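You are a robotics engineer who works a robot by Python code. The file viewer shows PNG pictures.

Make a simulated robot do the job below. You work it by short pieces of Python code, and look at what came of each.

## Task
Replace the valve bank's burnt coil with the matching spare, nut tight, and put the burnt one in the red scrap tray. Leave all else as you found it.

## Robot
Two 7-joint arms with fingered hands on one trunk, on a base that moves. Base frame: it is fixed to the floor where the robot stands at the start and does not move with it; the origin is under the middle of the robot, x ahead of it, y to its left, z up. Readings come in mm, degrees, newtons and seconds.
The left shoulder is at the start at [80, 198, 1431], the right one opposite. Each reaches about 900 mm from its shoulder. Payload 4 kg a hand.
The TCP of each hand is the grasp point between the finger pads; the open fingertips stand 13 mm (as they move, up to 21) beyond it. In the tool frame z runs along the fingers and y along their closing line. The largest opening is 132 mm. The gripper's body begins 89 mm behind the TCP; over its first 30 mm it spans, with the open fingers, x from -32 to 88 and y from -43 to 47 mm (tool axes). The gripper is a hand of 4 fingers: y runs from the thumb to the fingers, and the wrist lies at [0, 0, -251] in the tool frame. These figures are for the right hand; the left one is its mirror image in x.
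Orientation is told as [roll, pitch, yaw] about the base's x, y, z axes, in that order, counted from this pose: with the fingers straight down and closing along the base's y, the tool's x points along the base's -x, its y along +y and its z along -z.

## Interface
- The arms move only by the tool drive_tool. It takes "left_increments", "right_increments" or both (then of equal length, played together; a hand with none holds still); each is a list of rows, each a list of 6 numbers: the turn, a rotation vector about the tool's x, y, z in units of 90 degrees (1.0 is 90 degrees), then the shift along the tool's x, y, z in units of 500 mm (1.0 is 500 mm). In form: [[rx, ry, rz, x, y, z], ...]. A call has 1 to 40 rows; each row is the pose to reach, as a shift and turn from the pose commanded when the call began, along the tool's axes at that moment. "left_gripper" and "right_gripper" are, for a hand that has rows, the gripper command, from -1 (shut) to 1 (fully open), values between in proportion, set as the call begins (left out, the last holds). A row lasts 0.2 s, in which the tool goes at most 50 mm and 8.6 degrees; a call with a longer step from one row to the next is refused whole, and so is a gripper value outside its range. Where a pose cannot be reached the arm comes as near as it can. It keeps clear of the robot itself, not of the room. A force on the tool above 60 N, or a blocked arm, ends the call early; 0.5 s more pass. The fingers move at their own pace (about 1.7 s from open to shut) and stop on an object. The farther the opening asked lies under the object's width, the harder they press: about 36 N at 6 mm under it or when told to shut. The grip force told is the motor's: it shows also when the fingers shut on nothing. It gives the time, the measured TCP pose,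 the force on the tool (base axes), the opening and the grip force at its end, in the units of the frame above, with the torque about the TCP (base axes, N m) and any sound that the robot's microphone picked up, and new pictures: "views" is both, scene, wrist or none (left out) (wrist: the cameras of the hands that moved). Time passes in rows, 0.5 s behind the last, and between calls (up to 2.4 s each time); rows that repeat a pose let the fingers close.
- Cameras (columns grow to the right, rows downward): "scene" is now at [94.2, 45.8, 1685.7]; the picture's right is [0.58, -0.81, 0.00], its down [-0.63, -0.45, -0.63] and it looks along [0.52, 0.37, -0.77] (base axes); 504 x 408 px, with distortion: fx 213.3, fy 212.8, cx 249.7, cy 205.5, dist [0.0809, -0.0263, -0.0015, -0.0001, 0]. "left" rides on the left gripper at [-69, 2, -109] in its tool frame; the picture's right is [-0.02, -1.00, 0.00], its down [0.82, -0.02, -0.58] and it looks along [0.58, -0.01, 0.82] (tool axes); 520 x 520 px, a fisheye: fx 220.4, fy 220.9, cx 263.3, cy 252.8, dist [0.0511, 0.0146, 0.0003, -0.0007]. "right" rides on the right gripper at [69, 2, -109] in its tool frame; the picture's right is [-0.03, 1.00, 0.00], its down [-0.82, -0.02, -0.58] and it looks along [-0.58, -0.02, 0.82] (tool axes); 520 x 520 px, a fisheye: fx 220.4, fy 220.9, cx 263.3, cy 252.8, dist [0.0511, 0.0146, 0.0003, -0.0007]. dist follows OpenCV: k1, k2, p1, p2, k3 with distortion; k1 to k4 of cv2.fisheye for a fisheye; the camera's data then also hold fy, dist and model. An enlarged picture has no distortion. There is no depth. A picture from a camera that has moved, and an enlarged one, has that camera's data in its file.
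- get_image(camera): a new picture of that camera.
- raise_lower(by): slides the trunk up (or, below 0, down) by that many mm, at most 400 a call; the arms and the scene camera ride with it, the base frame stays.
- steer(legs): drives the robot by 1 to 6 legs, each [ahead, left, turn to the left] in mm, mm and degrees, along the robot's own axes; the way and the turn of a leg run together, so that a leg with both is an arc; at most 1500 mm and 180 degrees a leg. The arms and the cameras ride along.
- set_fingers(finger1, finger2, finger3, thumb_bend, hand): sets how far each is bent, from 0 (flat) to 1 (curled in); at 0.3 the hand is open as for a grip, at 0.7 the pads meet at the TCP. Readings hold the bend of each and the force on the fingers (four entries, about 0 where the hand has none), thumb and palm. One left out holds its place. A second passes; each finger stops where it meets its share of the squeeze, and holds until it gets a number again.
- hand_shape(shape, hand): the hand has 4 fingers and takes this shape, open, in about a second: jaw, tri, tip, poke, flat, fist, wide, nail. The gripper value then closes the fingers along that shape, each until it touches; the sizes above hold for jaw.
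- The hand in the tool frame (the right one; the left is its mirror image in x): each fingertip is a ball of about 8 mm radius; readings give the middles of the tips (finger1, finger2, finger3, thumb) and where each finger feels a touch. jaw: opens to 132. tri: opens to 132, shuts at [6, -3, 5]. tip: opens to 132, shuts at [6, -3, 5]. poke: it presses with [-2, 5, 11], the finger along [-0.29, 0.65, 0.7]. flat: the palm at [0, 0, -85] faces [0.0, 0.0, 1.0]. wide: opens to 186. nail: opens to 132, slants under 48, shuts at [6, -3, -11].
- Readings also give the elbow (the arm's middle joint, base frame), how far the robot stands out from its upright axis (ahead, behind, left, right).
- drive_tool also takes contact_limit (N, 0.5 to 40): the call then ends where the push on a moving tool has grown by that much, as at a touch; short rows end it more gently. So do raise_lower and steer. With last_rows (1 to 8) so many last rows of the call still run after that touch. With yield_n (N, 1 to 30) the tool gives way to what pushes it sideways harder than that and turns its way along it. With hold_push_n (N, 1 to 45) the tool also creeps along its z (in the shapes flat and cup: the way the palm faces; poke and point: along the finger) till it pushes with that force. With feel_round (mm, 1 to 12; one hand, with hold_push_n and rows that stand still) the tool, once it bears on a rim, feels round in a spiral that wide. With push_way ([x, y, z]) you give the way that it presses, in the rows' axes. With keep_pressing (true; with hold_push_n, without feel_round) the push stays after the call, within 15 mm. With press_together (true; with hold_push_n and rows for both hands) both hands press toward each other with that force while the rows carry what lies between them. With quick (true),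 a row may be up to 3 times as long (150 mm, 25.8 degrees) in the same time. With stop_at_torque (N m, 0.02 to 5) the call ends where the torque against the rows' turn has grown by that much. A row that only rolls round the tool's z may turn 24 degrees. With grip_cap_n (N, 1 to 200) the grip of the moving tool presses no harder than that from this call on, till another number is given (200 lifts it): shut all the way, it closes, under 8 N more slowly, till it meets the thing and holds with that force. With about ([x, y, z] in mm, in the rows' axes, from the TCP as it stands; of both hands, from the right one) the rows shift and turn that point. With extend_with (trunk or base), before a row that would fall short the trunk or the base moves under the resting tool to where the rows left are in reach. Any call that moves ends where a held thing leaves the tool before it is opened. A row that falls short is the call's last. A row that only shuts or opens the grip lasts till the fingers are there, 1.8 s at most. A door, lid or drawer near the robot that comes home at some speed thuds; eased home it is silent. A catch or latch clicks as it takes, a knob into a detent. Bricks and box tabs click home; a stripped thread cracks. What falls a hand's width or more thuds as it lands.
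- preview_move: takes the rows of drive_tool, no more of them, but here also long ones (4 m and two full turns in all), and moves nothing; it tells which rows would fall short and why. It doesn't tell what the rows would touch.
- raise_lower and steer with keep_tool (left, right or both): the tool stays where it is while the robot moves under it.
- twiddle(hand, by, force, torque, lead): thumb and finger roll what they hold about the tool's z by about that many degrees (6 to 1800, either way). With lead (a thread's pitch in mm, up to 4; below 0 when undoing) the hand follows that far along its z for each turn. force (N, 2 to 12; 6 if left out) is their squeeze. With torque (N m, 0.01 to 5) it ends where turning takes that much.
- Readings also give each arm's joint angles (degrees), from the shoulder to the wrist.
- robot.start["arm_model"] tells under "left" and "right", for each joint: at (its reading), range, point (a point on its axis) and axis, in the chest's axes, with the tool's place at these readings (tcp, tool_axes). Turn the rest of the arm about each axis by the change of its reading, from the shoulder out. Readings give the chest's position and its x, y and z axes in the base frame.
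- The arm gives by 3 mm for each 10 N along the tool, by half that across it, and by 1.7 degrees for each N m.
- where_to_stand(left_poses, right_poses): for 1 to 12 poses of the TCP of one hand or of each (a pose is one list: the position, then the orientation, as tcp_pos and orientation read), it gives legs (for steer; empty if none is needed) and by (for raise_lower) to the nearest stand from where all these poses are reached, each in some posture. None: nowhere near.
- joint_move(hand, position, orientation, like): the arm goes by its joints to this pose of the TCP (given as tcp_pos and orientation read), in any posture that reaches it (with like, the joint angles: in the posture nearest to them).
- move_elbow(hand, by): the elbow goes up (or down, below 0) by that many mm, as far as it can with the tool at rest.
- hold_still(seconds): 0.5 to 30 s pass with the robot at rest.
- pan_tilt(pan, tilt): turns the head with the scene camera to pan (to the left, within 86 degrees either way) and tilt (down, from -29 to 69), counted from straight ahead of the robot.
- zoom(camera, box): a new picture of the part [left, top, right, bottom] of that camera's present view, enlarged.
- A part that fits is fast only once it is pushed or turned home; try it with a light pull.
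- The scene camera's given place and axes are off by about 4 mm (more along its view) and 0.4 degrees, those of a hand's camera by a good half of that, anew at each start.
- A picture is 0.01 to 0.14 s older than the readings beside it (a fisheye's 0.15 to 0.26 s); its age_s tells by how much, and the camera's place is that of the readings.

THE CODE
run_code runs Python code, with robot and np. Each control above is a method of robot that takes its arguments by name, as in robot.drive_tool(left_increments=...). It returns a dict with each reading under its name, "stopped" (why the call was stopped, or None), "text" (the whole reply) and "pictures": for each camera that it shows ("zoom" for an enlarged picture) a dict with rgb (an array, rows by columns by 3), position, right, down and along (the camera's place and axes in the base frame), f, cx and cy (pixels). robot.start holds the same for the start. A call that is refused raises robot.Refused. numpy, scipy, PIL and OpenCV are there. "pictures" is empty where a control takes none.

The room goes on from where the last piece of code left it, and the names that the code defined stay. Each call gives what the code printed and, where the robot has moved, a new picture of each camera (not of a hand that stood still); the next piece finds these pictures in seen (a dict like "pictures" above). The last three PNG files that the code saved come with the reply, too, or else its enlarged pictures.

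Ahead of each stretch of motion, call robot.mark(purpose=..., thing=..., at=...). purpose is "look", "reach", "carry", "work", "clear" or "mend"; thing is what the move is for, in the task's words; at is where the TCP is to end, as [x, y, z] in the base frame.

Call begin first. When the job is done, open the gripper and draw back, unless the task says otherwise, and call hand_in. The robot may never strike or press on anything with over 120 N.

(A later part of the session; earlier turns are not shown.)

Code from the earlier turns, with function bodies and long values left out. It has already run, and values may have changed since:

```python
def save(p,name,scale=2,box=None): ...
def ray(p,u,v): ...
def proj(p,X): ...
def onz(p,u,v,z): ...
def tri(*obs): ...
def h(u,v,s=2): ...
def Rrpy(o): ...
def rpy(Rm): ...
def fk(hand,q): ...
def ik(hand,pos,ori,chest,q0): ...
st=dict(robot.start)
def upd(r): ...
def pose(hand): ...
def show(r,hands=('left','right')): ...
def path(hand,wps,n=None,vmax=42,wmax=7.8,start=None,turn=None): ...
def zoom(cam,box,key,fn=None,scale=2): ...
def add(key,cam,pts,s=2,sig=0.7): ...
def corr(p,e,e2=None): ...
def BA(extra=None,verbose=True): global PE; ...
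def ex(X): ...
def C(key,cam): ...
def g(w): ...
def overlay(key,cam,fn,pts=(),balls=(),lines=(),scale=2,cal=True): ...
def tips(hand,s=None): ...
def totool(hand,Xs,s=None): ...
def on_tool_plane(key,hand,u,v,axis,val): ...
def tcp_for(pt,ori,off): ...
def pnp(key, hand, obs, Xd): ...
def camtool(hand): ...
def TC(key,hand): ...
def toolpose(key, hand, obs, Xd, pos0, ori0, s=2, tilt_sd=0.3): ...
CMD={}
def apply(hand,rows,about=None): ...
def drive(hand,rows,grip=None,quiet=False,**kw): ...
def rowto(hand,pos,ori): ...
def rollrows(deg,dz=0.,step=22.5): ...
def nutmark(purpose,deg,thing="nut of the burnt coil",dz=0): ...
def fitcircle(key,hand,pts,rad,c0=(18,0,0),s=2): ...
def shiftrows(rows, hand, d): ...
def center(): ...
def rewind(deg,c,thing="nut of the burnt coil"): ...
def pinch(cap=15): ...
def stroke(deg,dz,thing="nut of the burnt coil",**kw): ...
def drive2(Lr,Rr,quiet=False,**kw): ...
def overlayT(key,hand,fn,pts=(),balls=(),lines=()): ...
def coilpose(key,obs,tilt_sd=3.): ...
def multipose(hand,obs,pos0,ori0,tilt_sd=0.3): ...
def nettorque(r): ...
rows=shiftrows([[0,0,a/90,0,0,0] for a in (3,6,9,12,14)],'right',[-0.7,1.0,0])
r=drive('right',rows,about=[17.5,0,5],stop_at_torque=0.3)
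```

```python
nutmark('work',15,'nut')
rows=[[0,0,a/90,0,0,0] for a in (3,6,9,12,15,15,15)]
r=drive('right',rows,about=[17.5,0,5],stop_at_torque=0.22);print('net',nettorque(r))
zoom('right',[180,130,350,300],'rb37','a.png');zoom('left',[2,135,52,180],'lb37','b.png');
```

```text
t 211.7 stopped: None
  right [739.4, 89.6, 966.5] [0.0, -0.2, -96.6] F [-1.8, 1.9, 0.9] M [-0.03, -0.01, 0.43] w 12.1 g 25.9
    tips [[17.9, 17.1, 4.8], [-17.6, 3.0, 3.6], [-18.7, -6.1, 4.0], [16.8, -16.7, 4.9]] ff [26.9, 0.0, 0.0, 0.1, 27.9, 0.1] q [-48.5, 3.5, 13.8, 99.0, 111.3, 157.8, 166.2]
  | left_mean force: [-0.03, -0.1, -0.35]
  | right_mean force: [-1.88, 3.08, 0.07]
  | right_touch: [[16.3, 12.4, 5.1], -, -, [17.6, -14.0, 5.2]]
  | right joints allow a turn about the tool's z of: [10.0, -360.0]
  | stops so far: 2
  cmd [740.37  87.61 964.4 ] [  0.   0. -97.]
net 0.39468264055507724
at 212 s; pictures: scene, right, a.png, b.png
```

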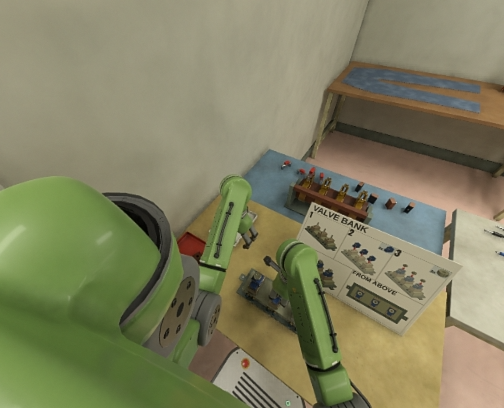

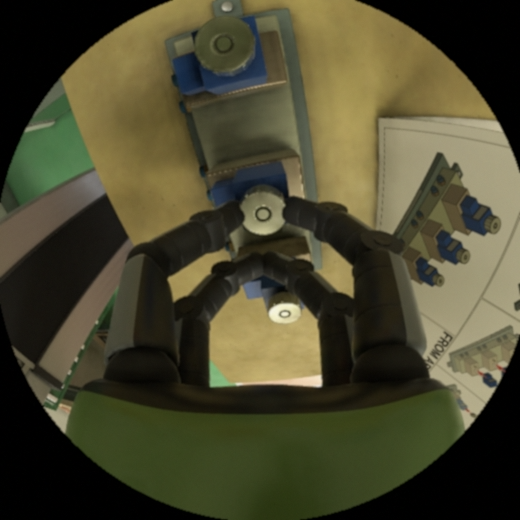

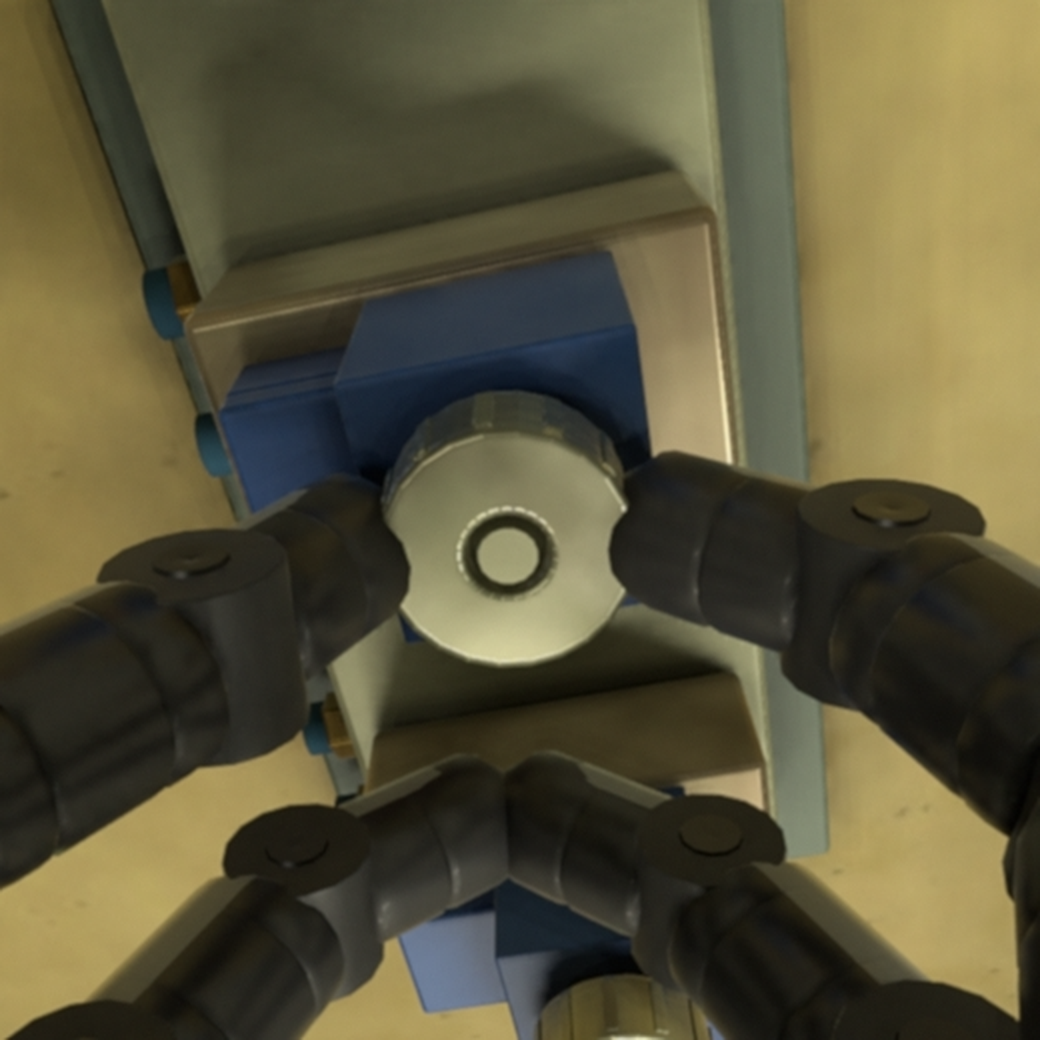

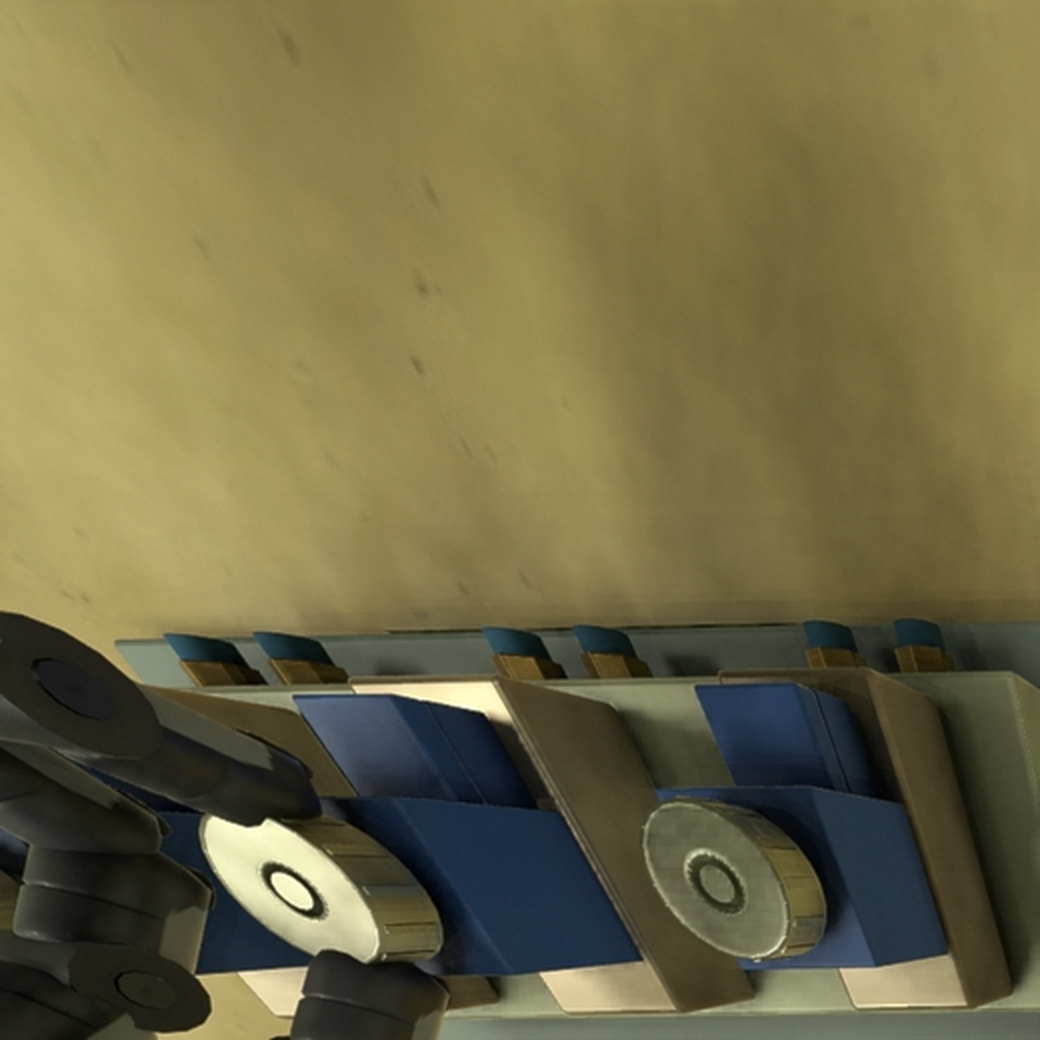

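```python
p0=CMD['right'][0]
end=np.array([752,92,1035.])
Rr=[[0.]*6]*4+path('right',[(p0+[0,0,26],-95),(end,-55)],start=CMD['right'],vmax=16,wmax=7);Rr+=[Rr[-1]]*2
t=robot.preview_move(right_increments=Rr)['text'];print(len(Rr),t)
robot.mark(purpose='clear',thing='nut',at=end.tolist())
r=drive2([[0.]*6]*len(Rr),Rr,left_gripper=1,right_gripper=1)
zoom('left',[2,105,122,195],'lb38','a.png');zoom('right',[170,90,360,280],'rb38','b.png')
```

```text
18 every row is in reach
right fingertips at the last pose, as now bent (base frame): [[755.0, 117.0, 1031.0], [764.0, 80.0, 1032.0], [757.0, 75.0, 1032.0], [728.0, 97.0, 1031.0]]
t 218.0 stopped: None
  left [802.0, 315.5, 1007.9] [-0.2, 0.3, -179.0] F [-1.1, -0.9, 0.0] M [0.0, 0.0, 0.04] w 131.2 g 0.0
    tips [[-17.5, 73.1, 5.2], [18.4, 74.5, 5.1], [18.9, -74.1, 5.4], [-19.2, -73.8, 5.2]] ff [0.0, 0.0, 0.1, 0.1, 0.0, 0.0] q [20.7, -34.7, 73.4, 72.0, 56.0, -142.9, -53.4]
  right [751.8, 92.9, 1036.5] [0.1, -0.2, -55.2] F [-0.5, -0.2, 0.6] M [-0.04, -0.03, 0.01] w 131.6 g 0.1
    tips [[17.6, 74.2, 4.3], [-18.1, 74.6, 5.5], [-18.2, -73.6, 6.1], [18.5, -74.1, 4.8]] ff [0.1, 0.0, 0.1, 0.0, 0.0, 0.1] q [-47.7, -13.9, 60.4, 70.9, 108.0, 161.4, 120.6]
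  | left_mean force: [0.3, 0.09, -0.2]
  | right_mean force: [-0.22, -0.01, -0.01]
  | left joints allow a turn about the tool's z of: [130.0, -60.0]
  | right joints allow a turn about the tool's z of: [50.0, -310.0]
  | stops so far: 2
  cmd [ 803.  315. 1008.] [ 752.   92. 1035.]
at 218 s; pictures: scene, right, left, a.png, b.png
```

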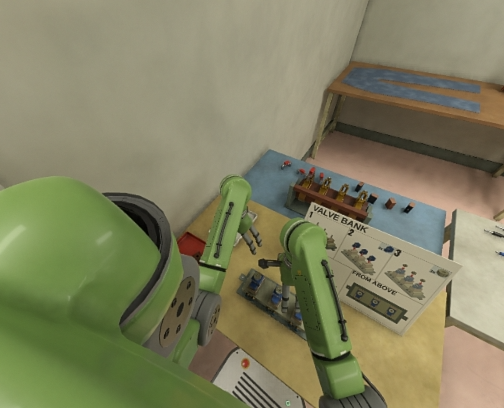

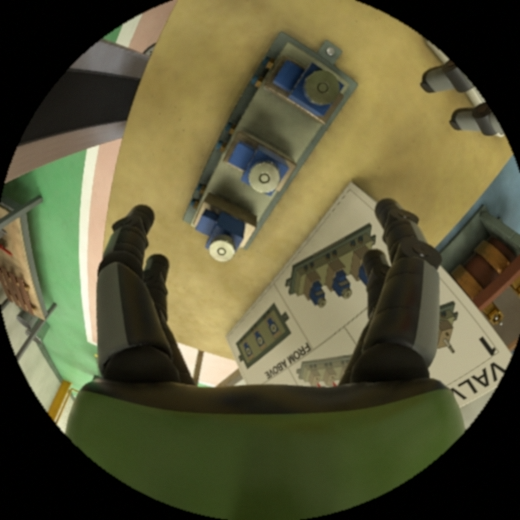

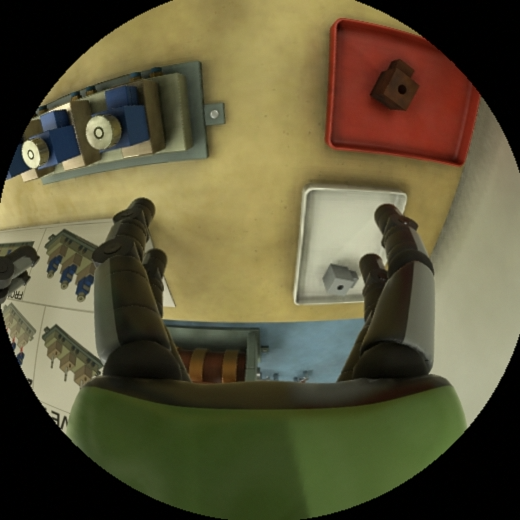

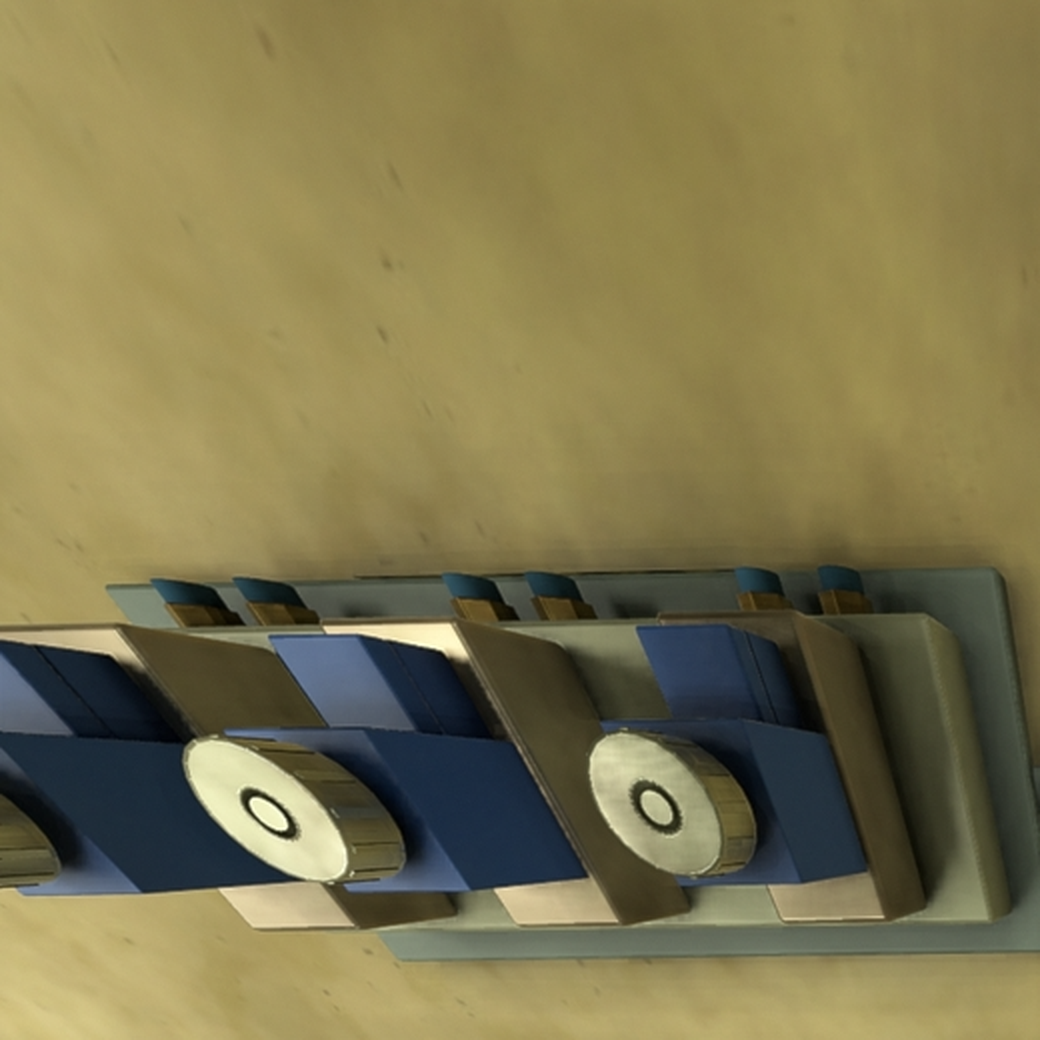

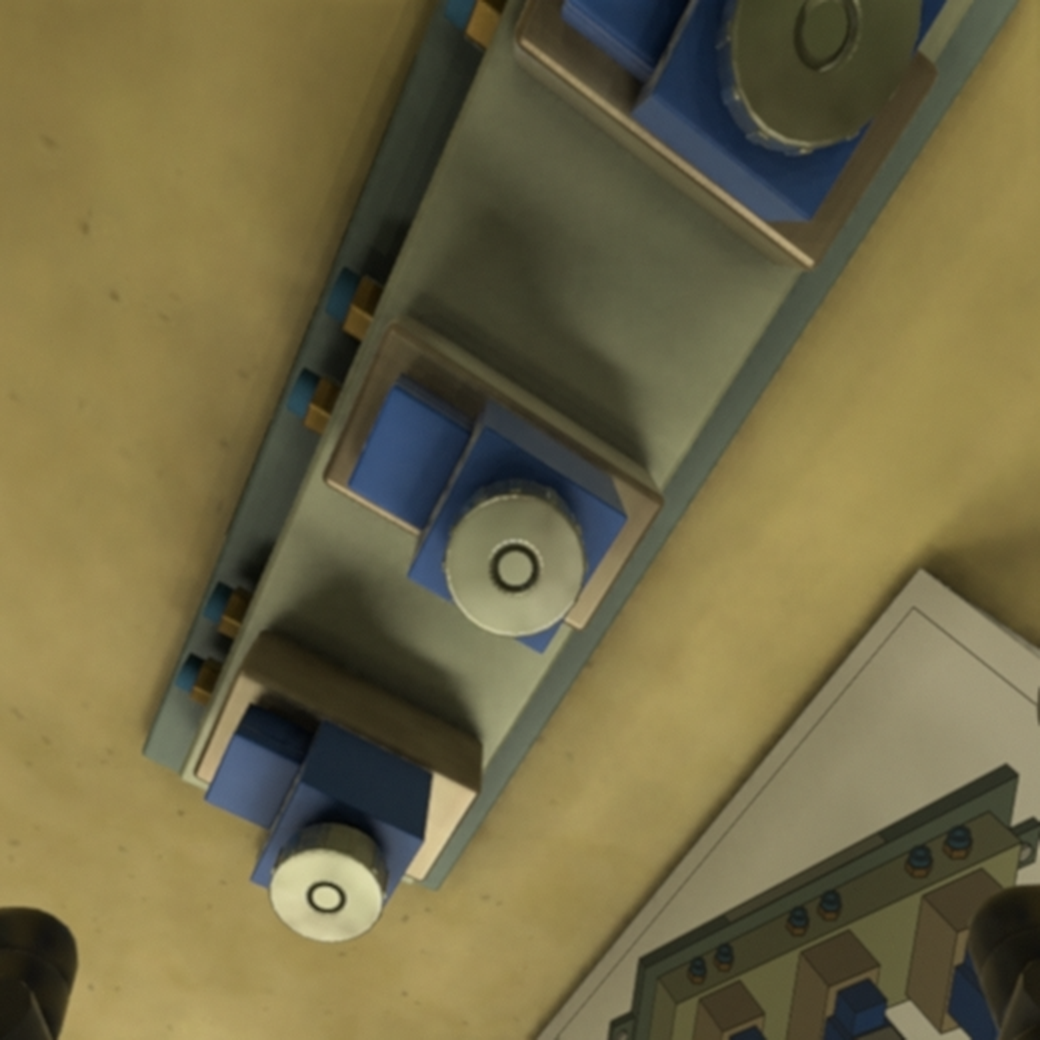

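```python
robot.mark(purpose='clear',thing='valve bank',at=[502,93,1036])
r=upd(robot.steer(legs=[[-250,0,0]]));show(r)
zoom('right',[0,0,520,520],'rf');
s=r['pictures']['scene'];u,v=proj(s,[744,108,930])[0];print(u,v)
zoom('scene',[int(u-50),int(v-40),int(u+50),int(v+40)],'sf','a.png')
u,v=proj(s,[800,450,870])[0]
zoom('scene',[int(u-50),int(v-40),int(u+50),int(v+40)],'sf2','b.png');
```

```text
t 220.4 stopped: None
  left [549.4, 316.6, 1008.7] [-0.2, 0.4, -179.0] F [0.2, 0.3, 0.8] M [-0.01, -0.01, 0.0] w 131.2 g 0.1
    tips [[-17.5, 73.1, 5.2], [18.4, 74.5, 5.1], [18.9, -74.1, 5.4], [-19.2, -73.8, 5.2]] ff [0.0, 0.1, 0.1, 0.0, 0.0, 0.0] q [20.7, -34.9, 73.8, 72.0, 56.2, -143.1, -53.2]
  right [498.7, 93.0, 1037.4] [0.2, -0.3, -55.2] F [0.4, -0.7, 0.3] M [-0.04, -0.02, 0.01] w 131.6 g 0.0
    tips [[17.6, 74.2, 4.3], [-18.1, 74.6, 5.5], [-18.2, -73.6, 6.1], [18.5, -74.1, 4.8]] ff [0.1, 0.0, 0.0, 0.0, 0.1, 0.0] q [-47.8, -14.0, 60.8, 70.8, 107.8, 161.6, 120.4]
  | stops so far: 2
308.4466693341592 239.44996233734594
at 220 s; pictures: scene, right, left, a.png, b.png
```

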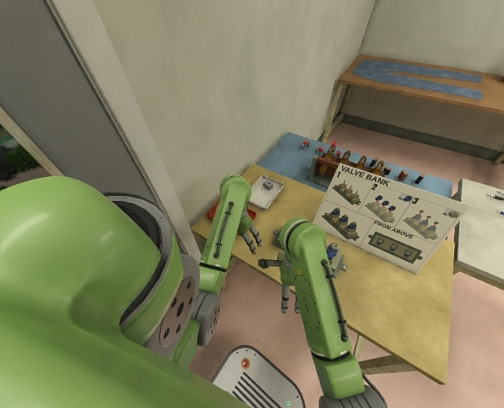

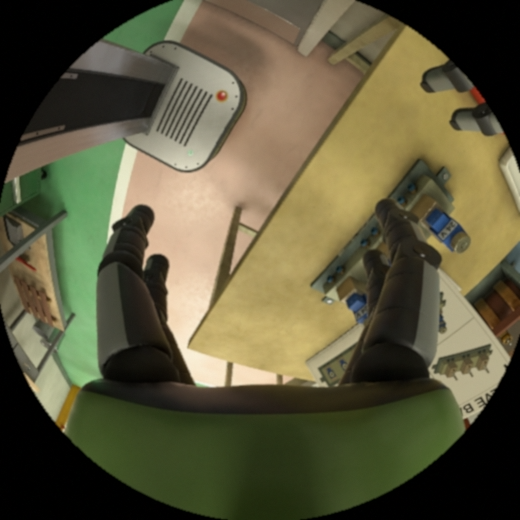

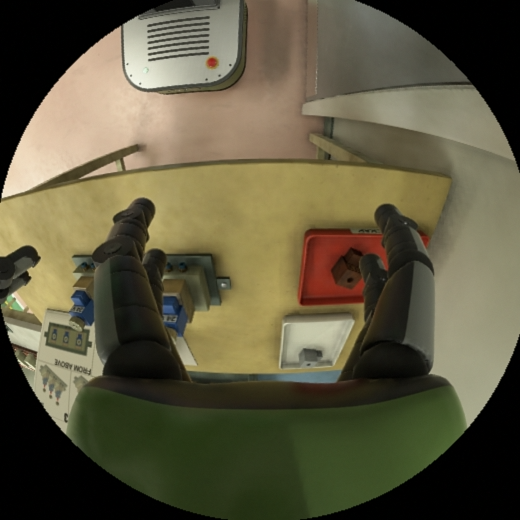

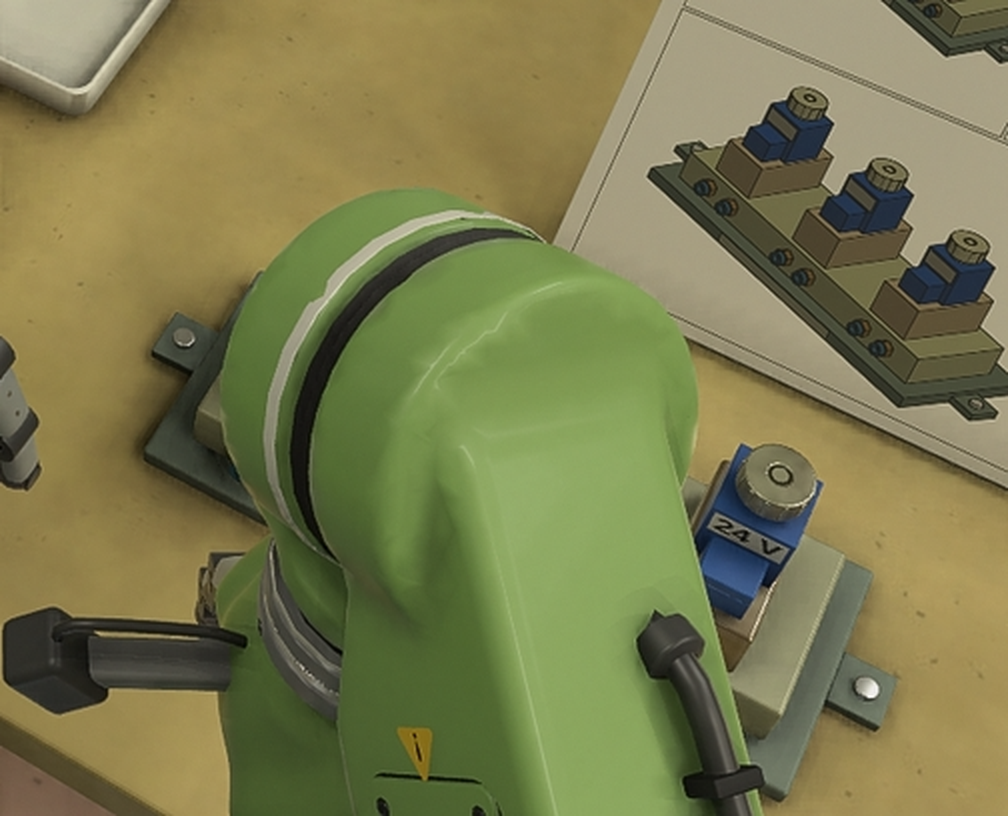

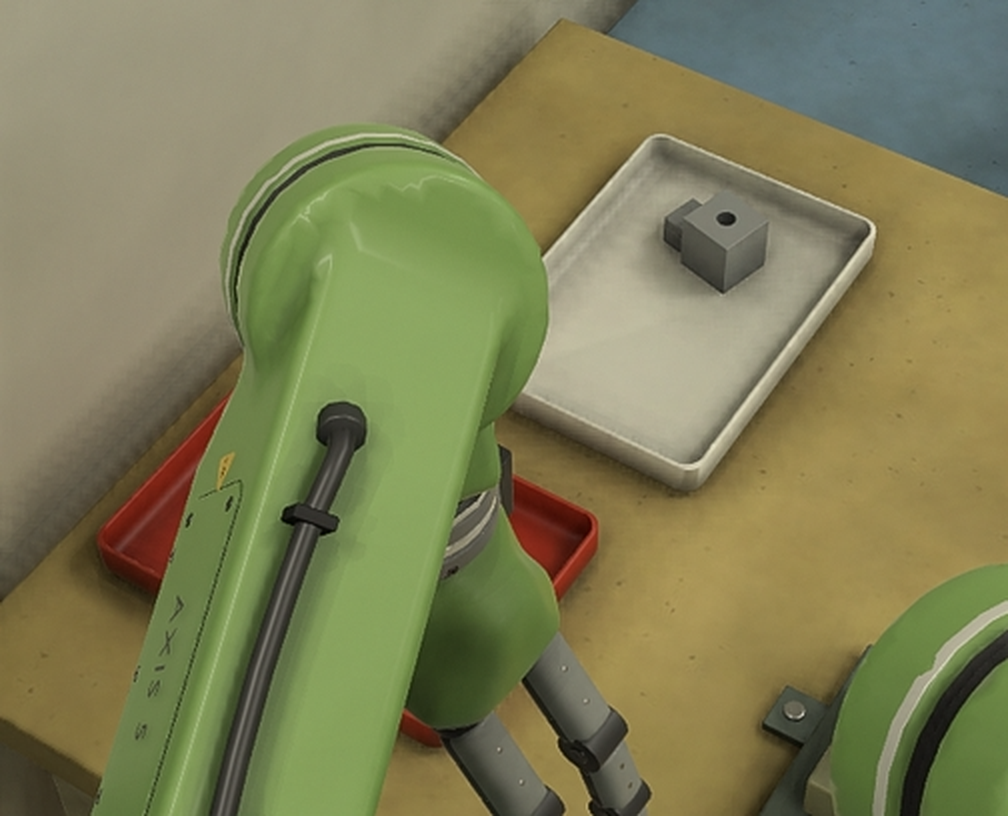

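Request:
hand_in()

```text
Handed in.
```

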